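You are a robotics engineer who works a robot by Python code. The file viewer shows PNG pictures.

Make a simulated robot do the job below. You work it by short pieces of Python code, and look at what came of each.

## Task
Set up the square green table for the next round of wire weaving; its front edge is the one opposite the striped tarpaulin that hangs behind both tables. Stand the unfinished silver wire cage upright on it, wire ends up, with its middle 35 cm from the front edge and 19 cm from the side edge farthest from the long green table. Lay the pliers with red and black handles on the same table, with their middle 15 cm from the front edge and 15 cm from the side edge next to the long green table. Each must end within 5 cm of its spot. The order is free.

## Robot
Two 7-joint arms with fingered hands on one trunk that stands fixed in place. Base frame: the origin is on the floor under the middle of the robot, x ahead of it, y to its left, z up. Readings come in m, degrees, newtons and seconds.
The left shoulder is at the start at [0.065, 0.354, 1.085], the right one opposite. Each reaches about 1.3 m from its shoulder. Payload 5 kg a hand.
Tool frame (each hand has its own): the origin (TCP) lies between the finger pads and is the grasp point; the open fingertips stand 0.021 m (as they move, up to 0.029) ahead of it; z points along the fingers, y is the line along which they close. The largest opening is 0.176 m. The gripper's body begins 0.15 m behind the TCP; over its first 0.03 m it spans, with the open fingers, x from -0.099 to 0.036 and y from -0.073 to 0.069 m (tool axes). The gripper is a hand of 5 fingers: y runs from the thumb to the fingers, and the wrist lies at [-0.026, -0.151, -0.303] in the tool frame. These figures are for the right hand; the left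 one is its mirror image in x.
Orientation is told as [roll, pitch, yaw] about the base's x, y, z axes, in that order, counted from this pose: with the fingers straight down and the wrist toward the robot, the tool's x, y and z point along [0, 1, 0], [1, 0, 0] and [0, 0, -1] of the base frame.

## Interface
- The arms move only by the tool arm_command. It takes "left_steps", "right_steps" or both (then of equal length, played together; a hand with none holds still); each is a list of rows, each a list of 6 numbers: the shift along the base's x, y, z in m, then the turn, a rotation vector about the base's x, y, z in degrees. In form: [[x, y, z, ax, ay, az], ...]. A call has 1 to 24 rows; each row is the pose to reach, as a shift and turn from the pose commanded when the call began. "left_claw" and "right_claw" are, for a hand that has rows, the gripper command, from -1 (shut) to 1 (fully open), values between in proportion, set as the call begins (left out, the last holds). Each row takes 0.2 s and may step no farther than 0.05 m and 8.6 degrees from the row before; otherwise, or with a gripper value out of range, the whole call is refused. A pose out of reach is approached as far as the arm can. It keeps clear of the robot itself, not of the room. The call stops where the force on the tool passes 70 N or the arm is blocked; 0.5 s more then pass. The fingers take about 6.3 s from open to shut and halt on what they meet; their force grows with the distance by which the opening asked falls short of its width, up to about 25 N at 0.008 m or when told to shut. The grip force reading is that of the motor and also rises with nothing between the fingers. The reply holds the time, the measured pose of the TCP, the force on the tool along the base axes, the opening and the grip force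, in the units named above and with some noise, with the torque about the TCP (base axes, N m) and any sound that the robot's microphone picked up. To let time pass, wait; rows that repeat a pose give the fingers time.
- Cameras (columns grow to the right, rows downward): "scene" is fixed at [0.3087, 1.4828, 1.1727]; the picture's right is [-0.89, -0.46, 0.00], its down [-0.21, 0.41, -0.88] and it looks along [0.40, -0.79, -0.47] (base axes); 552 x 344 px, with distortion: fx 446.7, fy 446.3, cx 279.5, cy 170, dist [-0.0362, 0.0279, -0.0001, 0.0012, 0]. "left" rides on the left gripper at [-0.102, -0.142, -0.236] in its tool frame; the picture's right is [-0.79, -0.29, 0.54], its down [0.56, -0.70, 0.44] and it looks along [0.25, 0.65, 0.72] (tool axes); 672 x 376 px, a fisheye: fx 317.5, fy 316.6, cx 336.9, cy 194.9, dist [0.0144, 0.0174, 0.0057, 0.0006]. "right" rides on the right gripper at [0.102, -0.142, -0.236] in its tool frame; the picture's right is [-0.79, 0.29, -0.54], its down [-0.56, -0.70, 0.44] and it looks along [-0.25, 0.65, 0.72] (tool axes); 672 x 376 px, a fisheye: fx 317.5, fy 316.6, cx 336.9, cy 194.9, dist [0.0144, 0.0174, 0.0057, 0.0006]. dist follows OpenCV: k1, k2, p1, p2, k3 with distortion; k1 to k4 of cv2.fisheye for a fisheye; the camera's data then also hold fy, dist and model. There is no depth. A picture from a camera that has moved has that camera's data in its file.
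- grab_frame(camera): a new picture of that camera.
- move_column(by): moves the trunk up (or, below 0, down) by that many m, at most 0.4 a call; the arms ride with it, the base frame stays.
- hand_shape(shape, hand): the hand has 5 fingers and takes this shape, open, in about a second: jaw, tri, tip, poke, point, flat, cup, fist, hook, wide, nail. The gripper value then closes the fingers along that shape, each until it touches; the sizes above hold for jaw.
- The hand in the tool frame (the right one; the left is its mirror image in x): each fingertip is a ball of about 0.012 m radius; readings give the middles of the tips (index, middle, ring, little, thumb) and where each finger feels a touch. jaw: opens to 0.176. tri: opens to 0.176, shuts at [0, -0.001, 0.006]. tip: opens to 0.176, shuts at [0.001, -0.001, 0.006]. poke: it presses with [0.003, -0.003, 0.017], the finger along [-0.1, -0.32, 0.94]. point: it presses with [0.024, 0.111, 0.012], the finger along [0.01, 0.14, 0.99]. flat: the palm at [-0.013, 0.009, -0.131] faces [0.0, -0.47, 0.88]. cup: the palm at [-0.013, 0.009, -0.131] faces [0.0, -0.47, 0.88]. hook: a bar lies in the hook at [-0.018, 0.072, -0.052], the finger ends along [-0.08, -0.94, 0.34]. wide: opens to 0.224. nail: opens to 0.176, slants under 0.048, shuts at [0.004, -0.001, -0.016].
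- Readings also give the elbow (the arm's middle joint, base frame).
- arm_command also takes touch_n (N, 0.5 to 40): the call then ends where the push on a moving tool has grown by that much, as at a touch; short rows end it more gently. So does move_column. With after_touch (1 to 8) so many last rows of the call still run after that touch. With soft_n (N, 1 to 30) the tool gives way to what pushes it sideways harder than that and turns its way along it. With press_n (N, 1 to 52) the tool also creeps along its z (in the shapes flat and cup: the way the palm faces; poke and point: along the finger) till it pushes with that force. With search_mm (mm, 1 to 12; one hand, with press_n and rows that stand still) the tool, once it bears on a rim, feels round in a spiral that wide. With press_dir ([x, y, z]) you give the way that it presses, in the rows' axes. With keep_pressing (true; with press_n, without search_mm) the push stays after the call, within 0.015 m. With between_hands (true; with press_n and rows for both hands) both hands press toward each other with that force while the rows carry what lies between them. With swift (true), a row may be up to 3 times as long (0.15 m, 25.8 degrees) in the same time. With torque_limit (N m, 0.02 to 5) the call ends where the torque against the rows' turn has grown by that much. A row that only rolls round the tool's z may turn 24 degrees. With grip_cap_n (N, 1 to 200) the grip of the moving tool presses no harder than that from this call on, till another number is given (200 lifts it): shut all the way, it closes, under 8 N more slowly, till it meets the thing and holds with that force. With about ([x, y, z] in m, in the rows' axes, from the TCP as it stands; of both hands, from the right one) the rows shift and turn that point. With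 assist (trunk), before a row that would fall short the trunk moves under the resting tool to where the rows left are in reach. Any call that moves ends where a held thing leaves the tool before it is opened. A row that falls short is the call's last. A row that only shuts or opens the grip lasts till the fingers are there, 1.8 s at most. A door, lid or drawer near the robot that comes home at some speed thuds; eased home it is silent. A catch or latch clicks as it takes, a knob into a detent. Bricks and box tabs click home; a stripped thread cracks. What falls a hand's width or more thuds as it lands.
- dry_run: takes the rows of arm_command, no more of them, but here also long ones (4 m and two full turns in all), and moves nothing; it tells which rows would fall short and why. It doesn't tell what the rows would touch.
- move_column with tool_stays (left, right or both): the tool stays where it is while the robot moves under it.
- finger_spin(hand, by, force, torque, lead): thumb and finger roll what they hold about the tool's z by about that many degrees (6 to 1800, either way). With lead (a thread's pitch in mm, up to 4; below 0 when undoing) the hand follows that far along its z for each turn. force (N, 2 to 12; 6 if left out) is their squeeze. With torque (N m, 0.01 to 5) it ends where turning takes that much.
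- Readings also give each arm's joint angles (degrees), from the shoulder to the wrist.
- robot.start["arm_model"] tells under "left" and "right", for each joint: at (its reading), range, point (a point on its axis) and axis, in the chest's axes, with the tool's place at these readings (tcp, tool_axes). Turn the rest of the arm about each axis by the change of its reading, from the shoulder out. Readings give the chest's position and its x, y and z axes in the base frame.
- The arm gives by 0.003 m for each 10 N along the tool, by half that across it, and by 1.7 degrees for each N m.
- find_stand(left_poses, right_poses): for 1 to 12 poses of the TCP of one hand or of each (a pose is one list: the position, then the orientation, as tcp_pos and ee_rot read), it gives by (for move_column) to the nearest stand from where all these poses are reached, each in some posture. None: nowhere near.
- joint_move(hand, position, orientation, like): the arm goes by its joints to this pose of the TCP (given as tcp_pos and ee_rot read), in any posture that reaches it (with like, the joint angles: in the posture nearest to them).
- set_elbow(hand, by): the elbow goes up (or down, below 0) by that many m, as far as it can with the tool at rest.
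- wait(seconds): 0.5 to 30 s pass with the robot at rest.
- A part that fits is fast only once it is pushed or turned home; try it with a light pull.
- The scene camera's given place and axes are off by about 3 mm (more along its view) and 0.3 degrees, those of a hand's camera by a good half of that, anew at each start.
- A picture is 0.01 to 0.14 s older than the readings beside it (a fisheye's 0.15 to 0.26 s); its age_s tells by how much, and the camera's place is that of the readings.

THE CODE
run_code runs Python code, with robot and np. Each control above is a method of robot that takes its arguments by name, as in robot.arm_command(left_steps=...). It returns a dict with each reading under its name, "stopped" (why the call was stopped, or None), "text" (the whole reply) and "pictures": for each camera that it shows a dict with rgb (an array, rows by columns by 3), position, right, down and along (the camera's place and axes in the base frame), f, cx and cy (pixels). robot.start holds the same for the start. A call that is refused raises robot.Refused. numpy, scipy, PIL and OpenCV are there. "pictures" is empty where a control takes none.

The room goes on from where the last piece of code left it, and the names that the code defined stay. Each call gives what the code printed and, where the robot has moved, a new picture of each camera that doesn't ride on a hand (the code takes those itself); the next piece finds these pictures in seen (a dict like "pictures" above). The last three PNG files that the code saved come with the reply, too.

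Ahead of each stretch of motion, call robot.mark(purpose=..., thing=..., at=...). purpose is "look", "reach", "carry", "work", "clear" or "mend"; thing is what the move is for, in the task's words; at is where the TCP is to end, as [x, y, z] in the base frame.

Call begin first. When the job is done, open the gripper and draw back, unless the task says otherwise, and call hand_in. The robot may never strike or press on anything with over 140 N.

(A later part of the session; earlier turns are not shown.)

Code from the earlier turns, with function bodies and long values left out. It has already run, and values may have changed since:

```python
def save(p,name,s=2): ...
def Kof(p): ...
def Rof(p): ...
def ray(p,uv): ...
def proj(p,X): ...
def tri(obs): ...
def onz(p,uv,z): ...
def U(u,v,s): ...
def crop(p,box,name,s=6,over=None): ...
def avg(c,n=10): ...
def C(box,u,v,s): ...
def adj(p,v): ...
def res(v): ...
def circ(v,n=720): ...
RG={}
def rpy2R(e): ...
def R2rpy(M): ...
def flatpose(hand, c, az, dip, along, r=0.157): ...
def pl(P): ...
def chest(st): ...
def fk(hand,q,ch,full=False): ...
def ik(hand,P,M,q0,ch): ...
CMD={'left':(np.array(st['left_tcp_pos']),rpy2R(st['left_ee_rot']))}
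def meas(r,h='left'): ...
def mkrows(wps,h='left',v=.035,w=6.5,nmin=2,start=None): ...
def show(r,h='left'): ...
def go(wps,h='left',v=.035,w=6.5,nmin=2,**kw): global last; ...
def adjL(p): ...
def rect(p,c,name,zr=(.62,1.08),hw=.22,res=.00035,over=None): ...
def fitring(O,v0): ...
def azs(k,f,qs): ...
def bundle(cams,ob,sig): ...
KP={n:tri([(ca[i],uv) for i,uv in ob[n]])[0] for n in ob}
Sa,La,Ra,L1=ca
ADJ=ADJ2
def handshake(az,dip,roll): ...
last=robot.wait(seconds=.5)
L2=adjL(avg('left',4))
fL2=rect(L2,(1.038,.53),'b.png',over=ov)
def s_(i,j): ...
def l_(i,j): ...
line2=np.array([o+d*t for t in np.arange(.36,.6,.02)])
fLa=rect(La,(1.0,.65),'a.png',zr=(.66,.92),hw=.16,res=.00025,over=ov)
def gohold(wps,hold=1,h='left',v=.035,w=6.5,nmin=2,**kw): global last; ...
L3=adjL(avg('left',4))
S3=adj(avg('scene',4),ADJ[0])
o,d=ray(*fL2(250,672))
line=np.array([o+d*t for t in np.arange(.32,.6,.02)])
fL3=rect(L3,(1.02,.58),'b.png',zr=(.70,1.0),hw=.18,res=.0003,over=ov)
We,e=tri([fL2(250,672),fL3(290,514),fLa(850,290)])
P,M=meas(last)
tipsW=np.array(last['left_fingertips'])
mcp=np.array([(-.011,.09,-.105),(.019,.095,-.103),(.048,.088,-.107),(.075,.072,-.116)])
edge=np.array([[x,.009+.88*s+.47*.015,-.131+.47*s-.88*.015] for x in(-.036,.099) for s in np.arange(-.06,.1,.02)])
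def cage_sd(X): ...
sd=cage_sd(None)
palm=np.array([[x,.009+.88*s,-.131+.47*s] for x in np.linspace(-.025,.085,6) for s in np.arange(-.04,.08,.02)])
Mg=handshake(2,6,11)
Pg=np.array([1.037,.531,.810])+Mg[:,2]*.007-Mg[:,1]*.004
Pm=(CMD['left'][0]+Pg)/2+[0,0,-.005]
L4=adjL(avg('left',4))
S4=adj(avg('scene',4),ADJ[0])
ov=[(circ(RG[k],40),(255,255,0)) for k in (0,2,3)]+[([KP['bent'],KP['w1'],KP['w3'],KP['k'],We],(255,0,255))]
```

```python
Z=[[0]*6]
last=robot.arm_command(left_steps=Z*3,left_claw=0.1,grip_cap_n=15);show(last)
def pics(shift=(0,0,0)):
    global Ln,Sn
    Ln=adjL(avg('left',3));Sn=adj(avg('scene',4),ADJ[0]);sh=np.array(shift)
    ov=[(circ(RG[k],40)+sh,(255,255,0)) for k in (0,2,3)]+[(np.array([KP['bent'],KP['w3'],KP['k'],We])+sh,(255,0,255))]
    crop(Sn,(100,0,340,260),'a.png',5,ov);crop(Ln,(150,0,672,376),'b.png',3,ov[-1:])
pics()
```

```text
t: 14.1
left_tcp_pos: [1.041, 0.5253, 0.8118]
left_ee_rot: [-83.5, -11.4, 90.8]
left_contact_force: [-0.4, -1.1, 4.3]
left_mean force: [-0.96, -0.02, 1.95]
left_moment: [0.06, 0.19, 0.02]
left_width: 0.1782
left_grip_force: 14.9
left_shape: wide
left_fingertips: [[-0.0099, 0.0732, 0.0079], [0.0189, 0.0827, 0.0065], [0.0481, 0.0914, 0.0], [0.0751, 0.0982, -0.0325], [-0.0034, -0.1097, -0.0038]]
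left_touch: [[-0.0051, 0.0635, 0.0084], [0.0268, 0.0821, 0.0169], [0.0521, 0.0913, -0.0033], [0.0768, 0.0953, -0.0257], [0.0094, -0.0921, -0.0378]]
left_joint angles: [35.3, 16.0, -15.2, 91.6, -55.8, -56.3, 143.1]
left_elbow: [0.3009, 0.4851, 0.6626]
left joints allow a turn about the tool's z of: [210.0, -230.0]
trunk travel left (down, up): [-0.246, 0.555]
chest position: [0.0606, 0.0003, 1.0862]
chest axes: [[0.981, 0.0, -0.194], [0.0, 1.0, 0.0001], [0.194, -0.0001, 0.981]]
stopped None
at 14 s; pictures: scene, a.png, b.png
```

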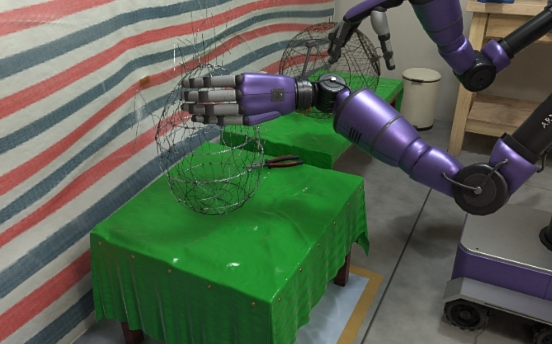

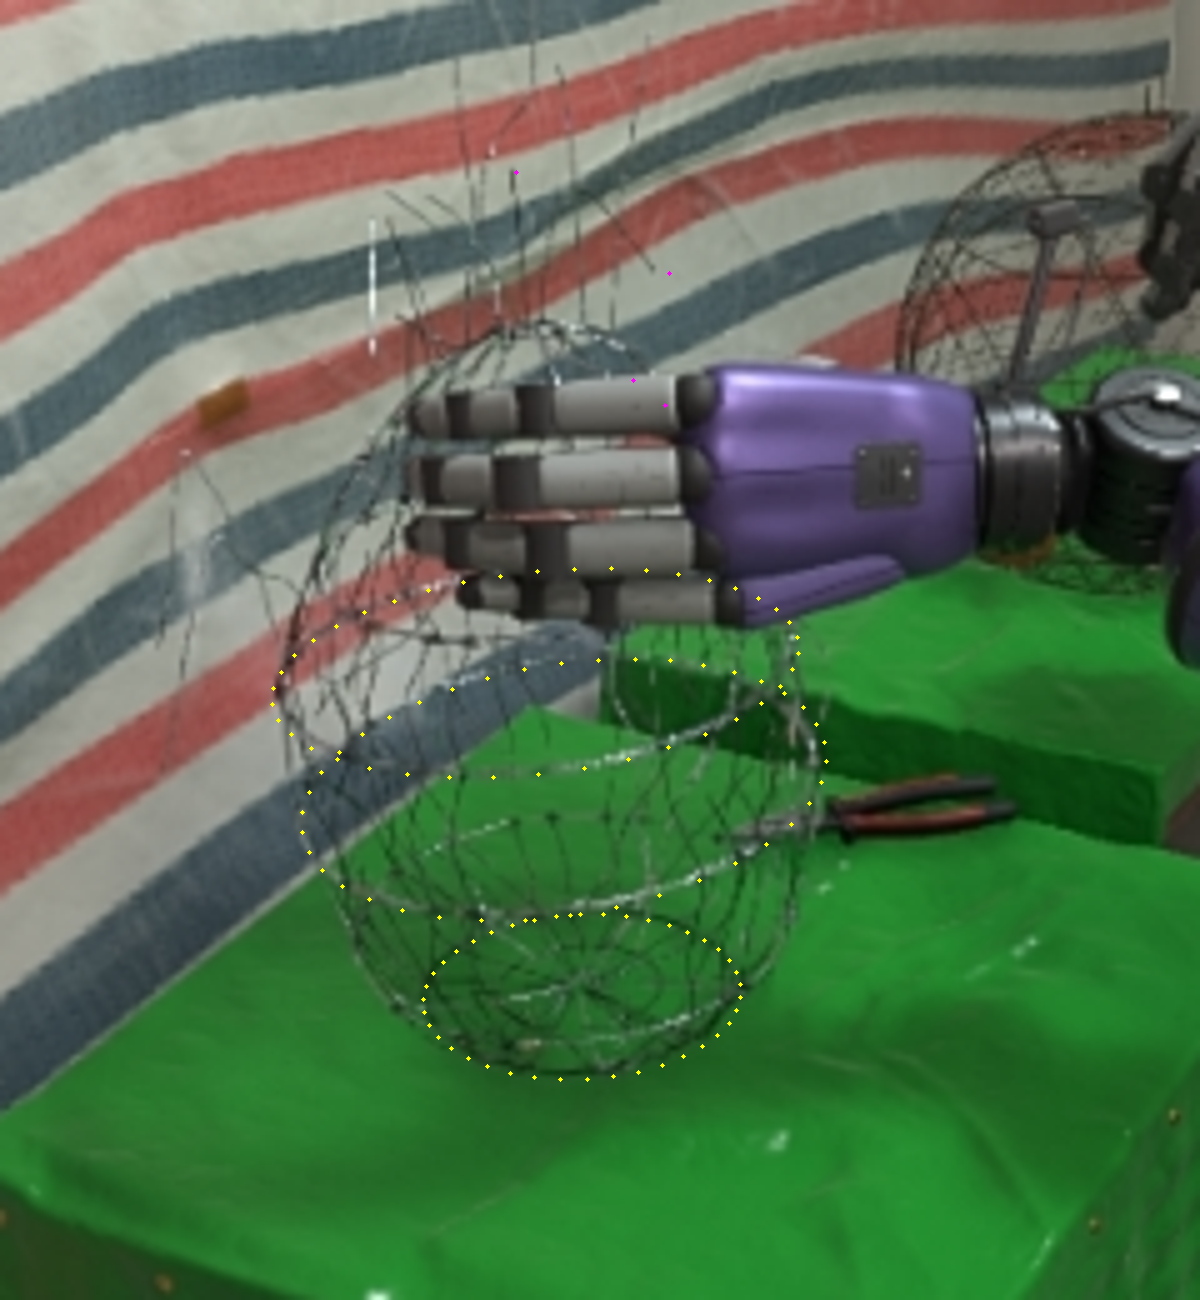

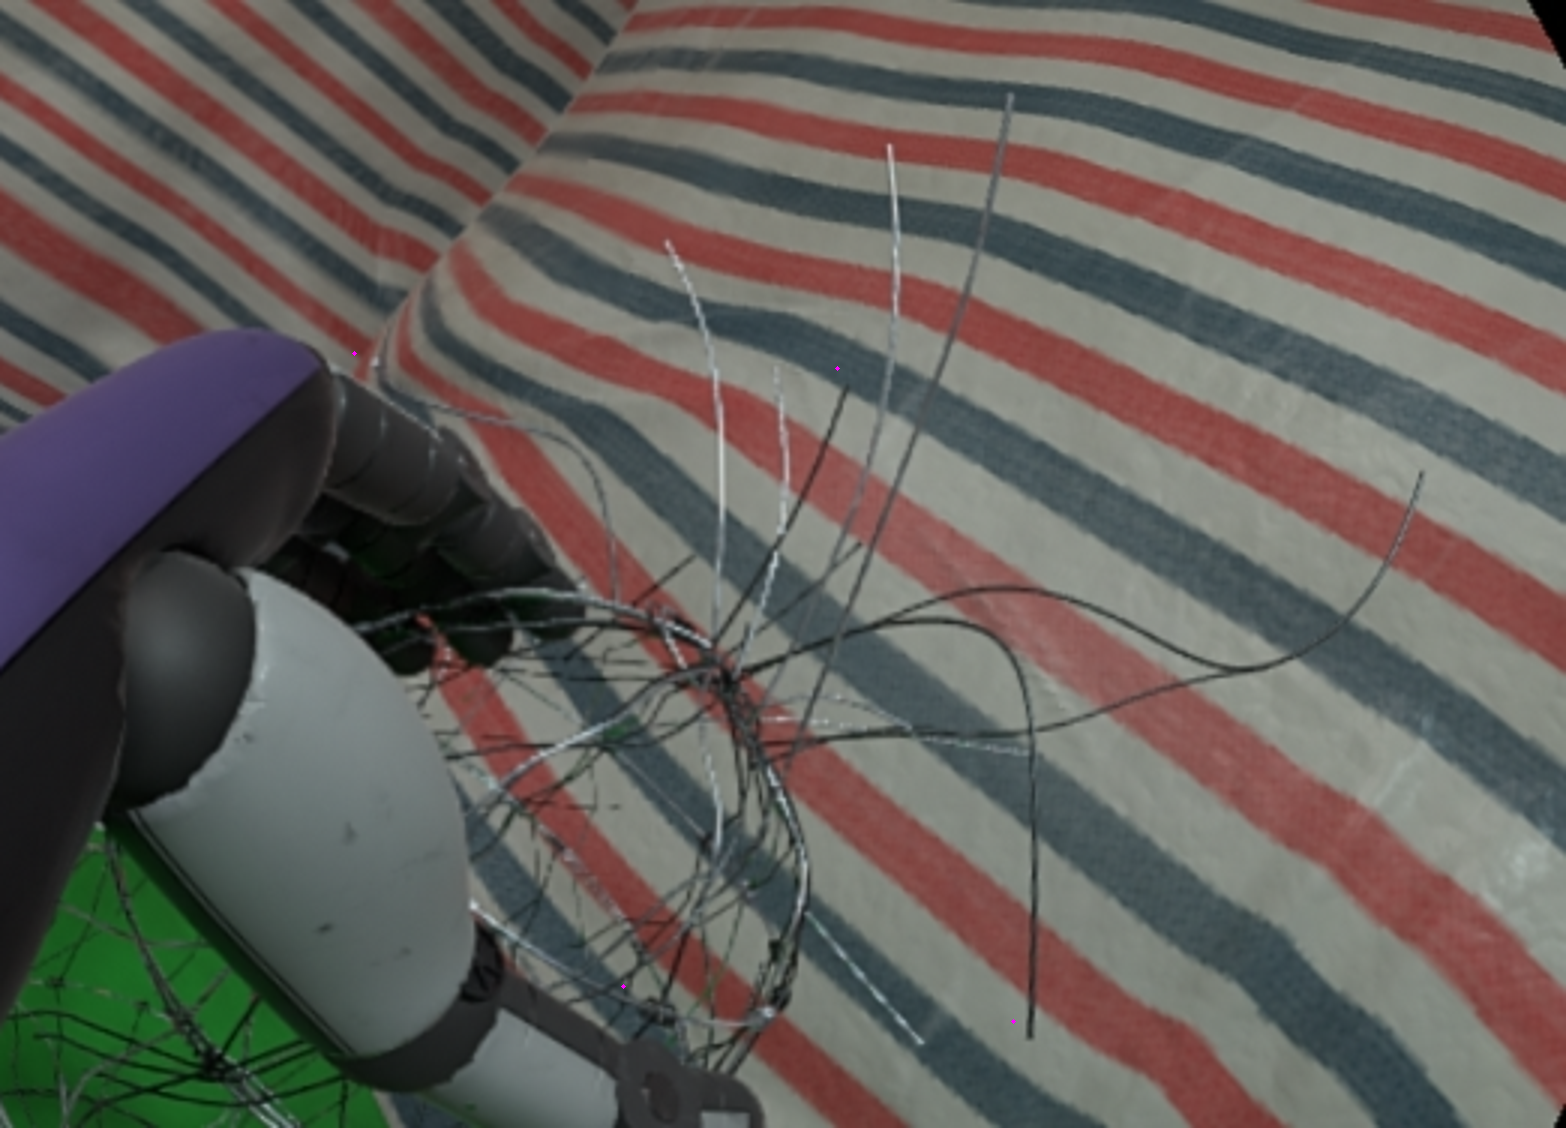

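```python
Lg=Ln
Pt=Pg+np.array([-.016,.120,0])
robot.mark(purpose='carry',thing='unfinished silver wire cage',at=[float(x) for x in Pt])
r=gohold([(Pg+[0,0,.03],Mg)],v=.007,hold=2)
pics((0.003,-.004,.027))
```

```text
t: 16.2
left_tcp_pos: [1.042, 0.5265, 0.8401]
left_ee_rot: [-83.7, -11.0, 91.0]
left_contact_force: [-0.4, -0.5, 0.8]
left_mean force: [-1.53, 0.01, 0.74]
left_moment: [-0.1, 0.01, 0.02]
left_width: 0.176
left_grip_force: 14.8
left_shape: wide
left_fingertips: [[-0.0103, 0.0713, 0.0078], [0.019, 0.0775, 0.0072], [0.0477, 0.0874, 0.0011], [0.0751, 0.0982, -0.0325], [-0.0011, -0.1055, -0.003]]
left_touch: [[-0.0111, 0.0637, 0.0157], -, -, -, [0.0086, -0.0917, -0.0203]]
left_joint angles: [36.5, 16.2, -14.9, 93.7, -53.3, -57.7, 140.0]
left_elbow: [0.3112, 0.4851, 0.6677]
left joints allow a turn about the tool's z of: [210.0, -230.0]
trunk travel left (down, up): [-0.246, 0.555]
chest position: [0.0608, 0.0005, 1.0858]
chest axes: [[0.9809, 0.0, -0.1946], [0.0, 1.0, -0.0001], [0.1946, 0.0, 0.9809]]
stopped None
at 16 s; pictures: scene, a.png, b.png
```

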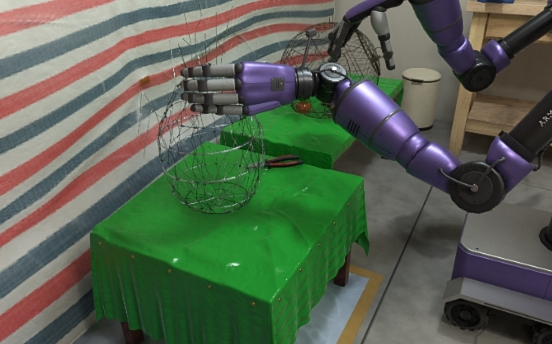

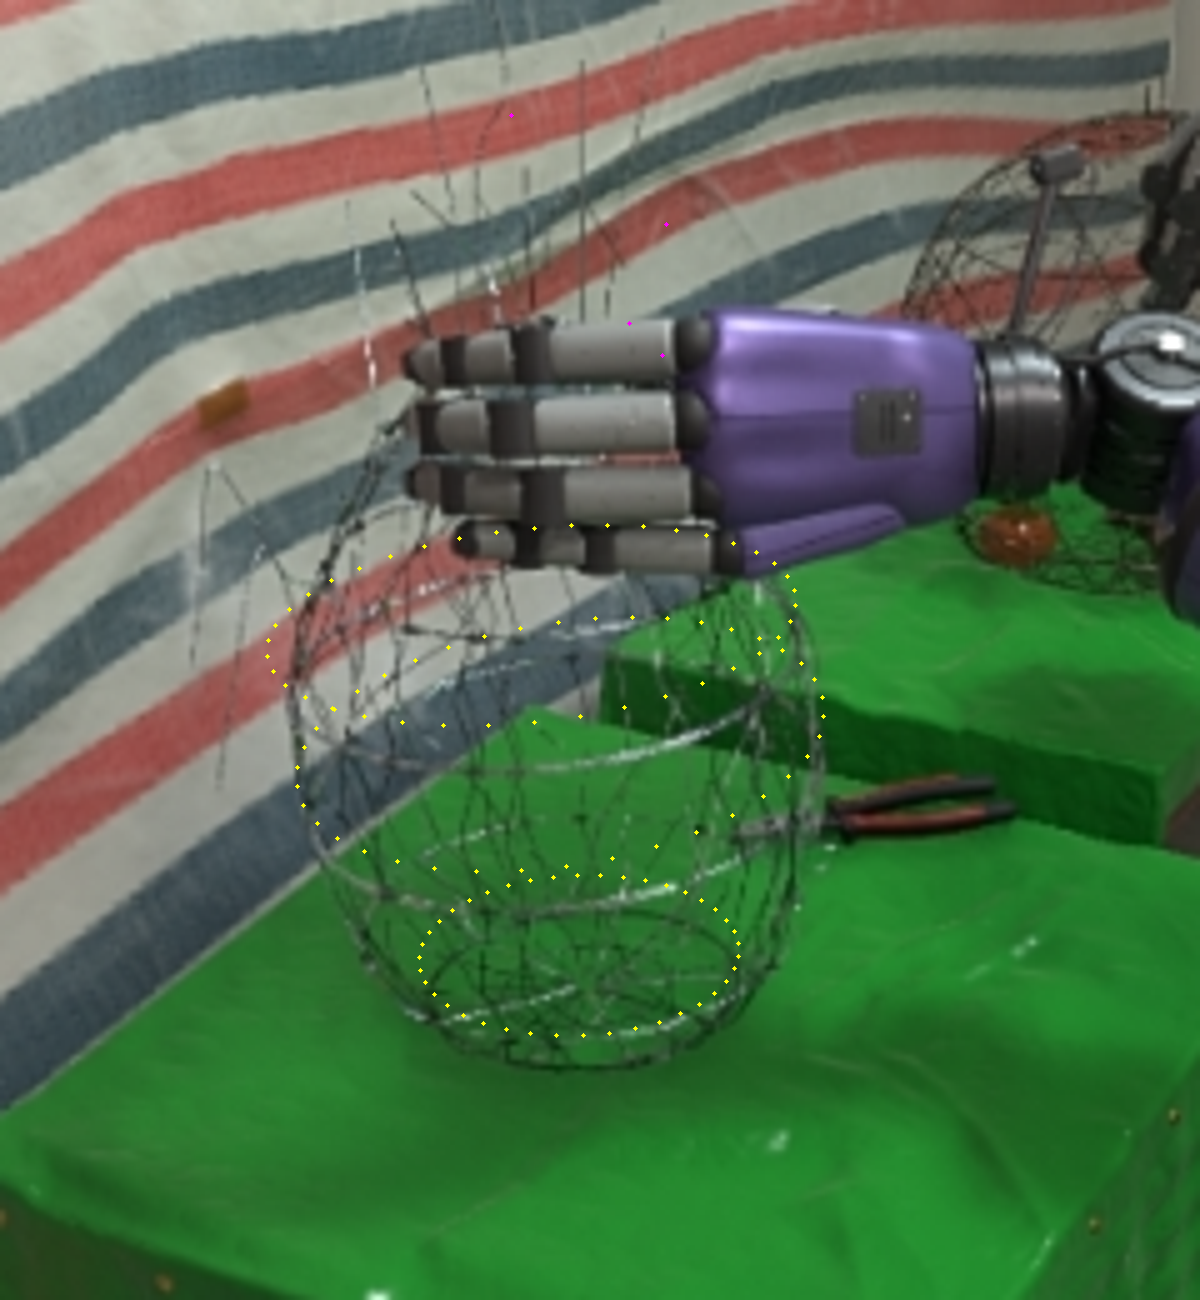

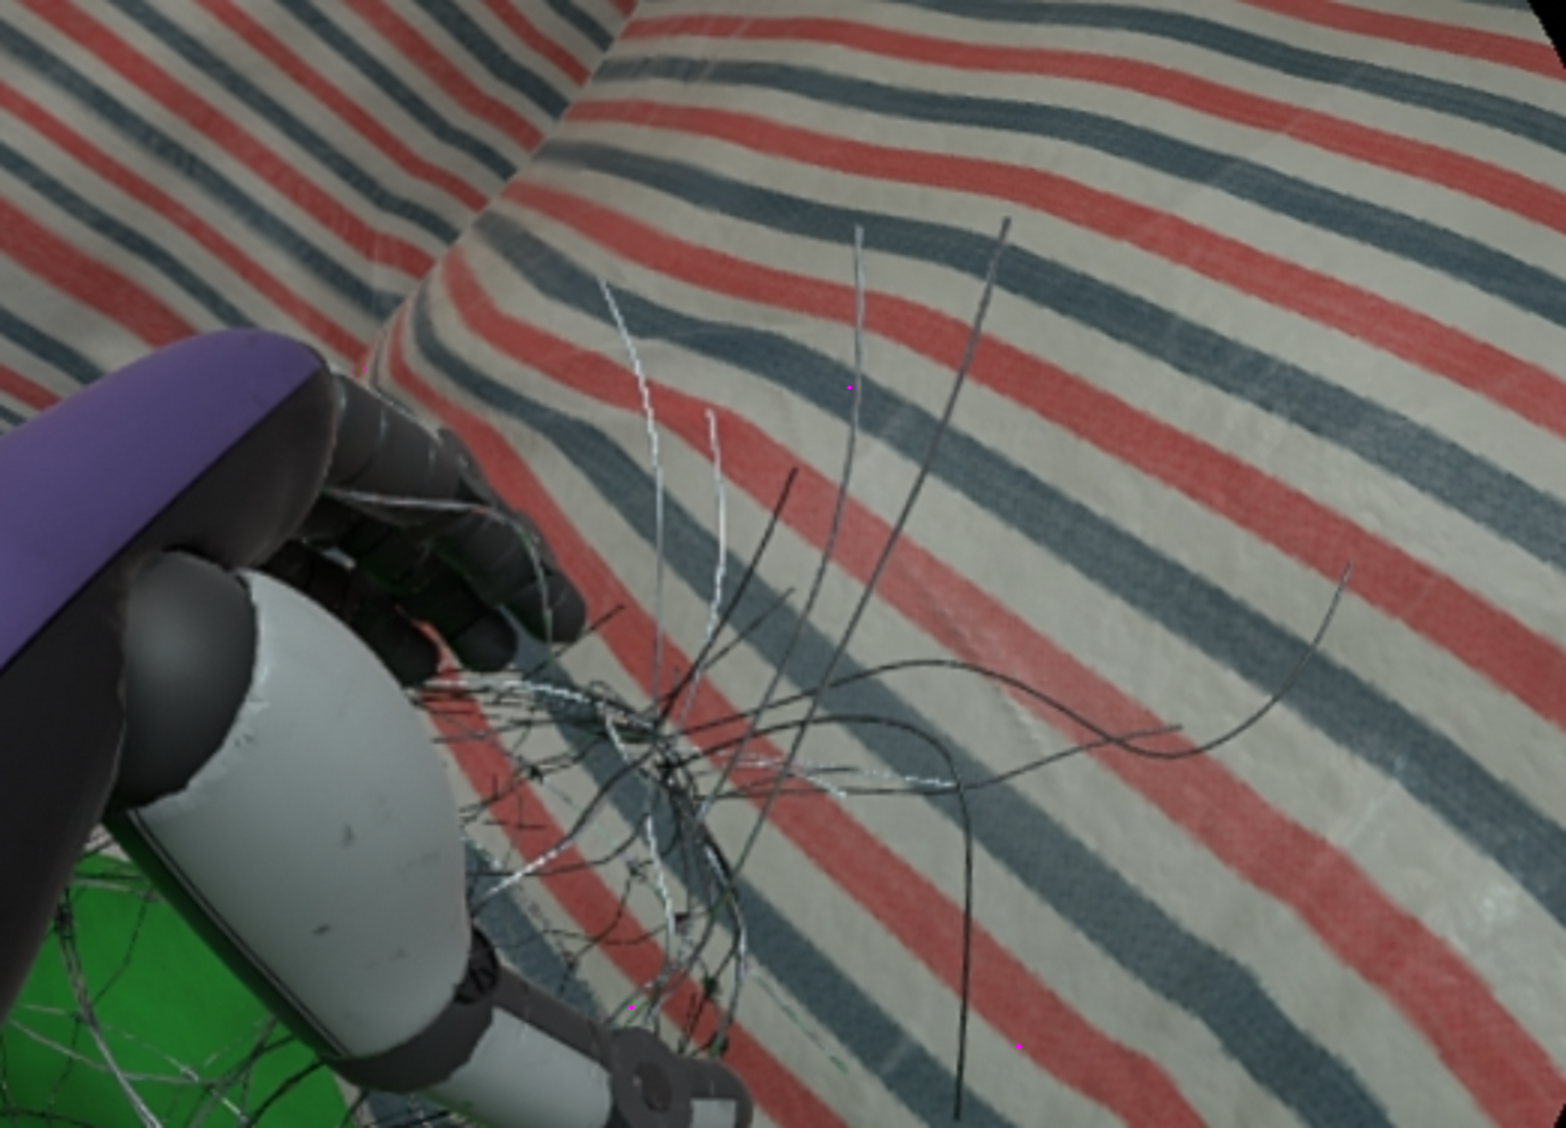

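```python
L5,S5=Ln,Sn
kw=dict(zr=(.72,.92),hw=.125,res=.00018)
gS=rect(Sa,(1.03,.53),'a.png',**kw);g1=rect(L1,(1.03,.53),'b.png',**kw);g2=rect(L2,(1.03,.53),'c.png',**kw)
```

```text
at 16 s; pictures: a.png, b.png, c.png
```

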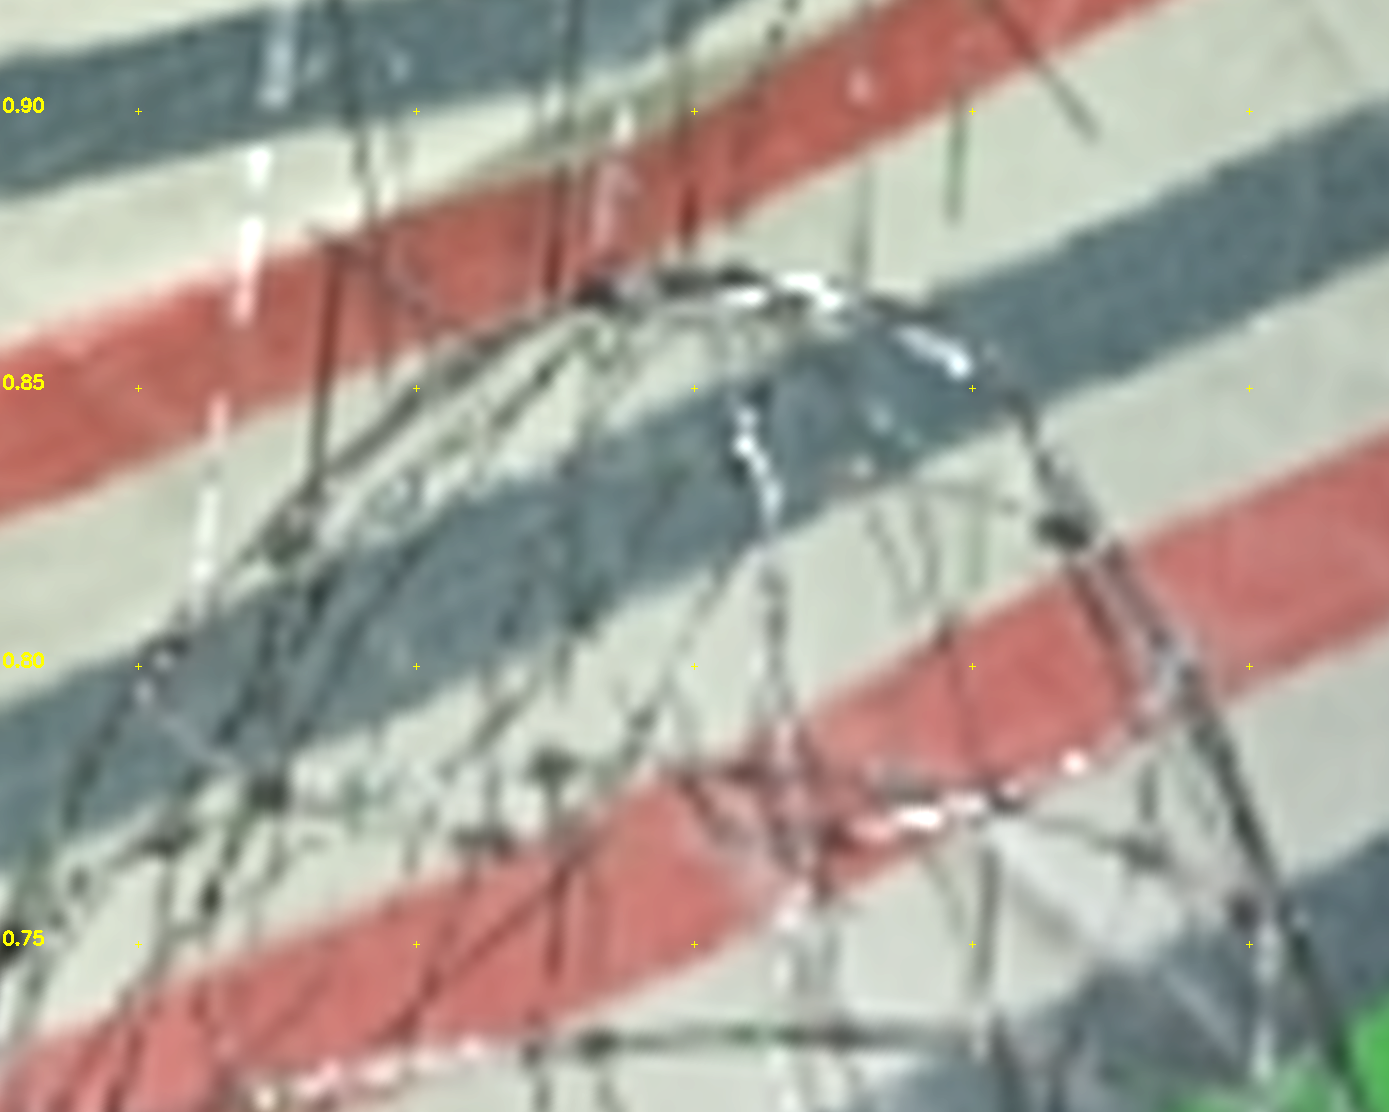

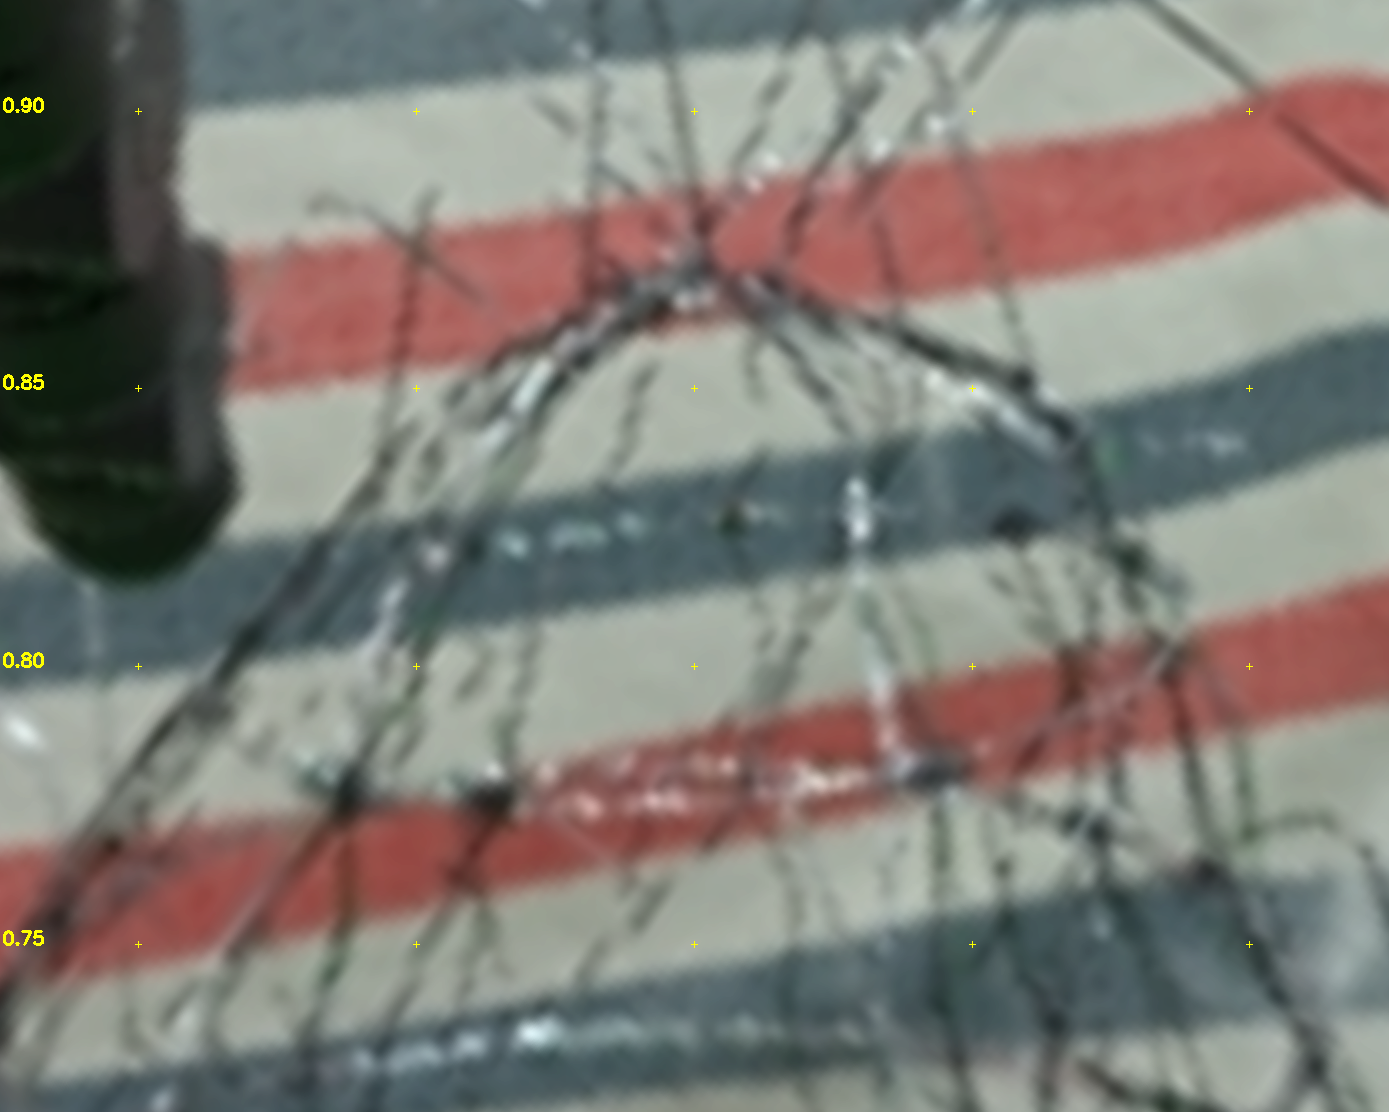

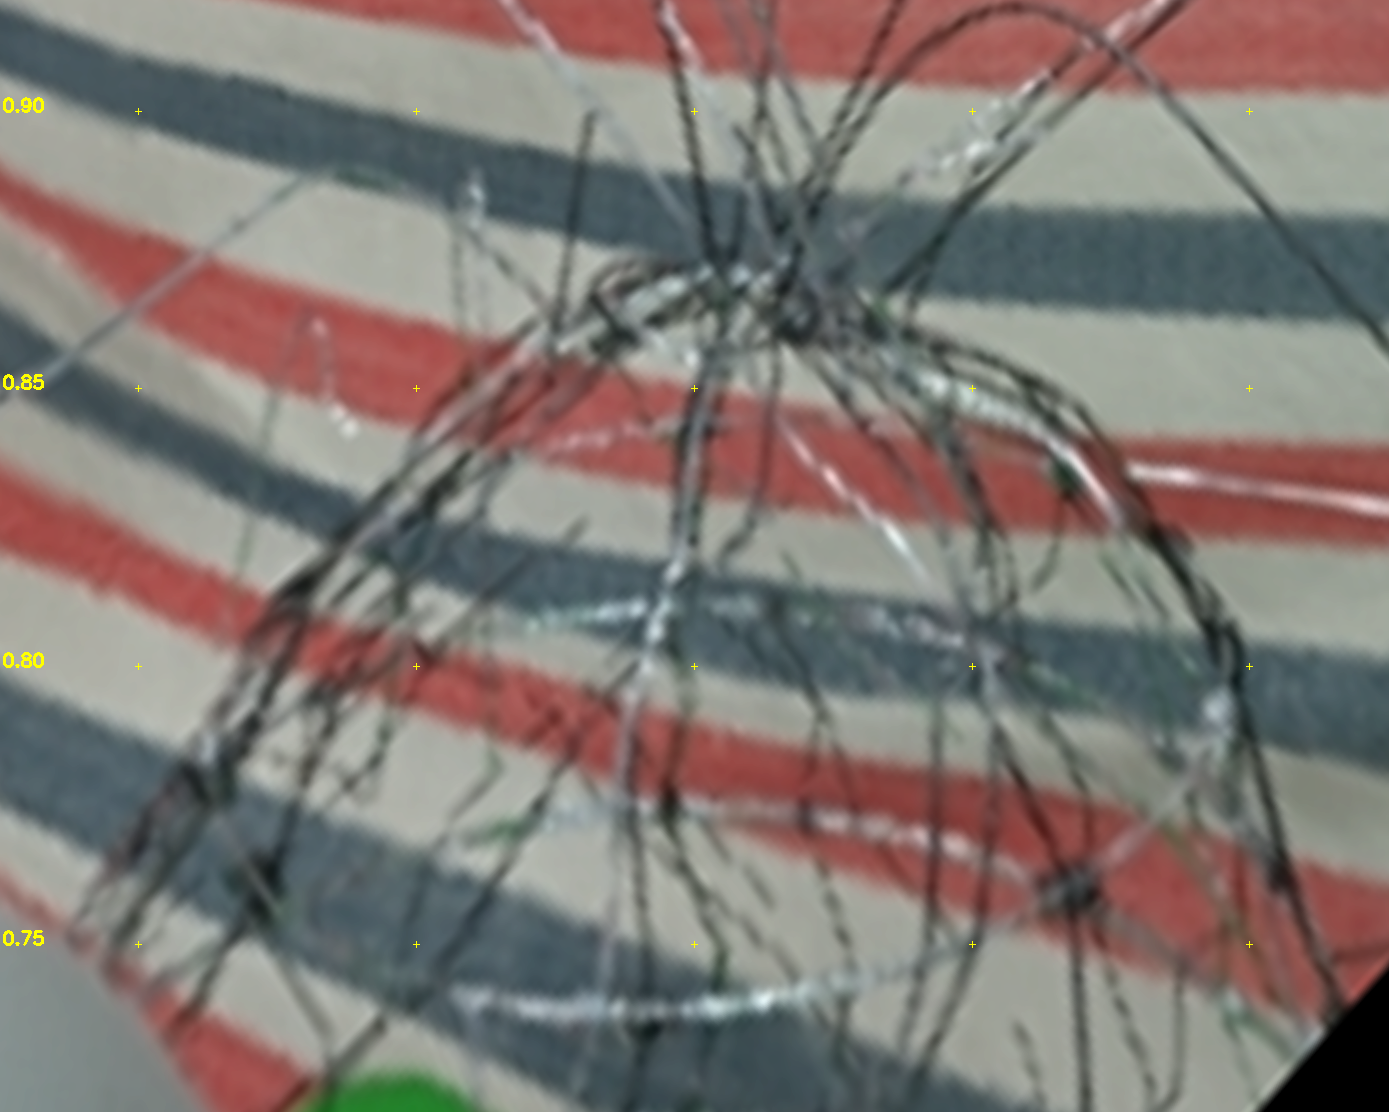

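```python
kw=dict(zr=(.70,.92),hw=.125,res=.00018)
g3=rect(L3,(1.03,.53),'a.png',**kw);g4=rect(L4,(1.03,.53),'b.png',**kw);g0=rect(La,(1.03,.53),'c.png',**kw)
```

```text
at 16 s; pictures: a.png, b.png, c.png
```

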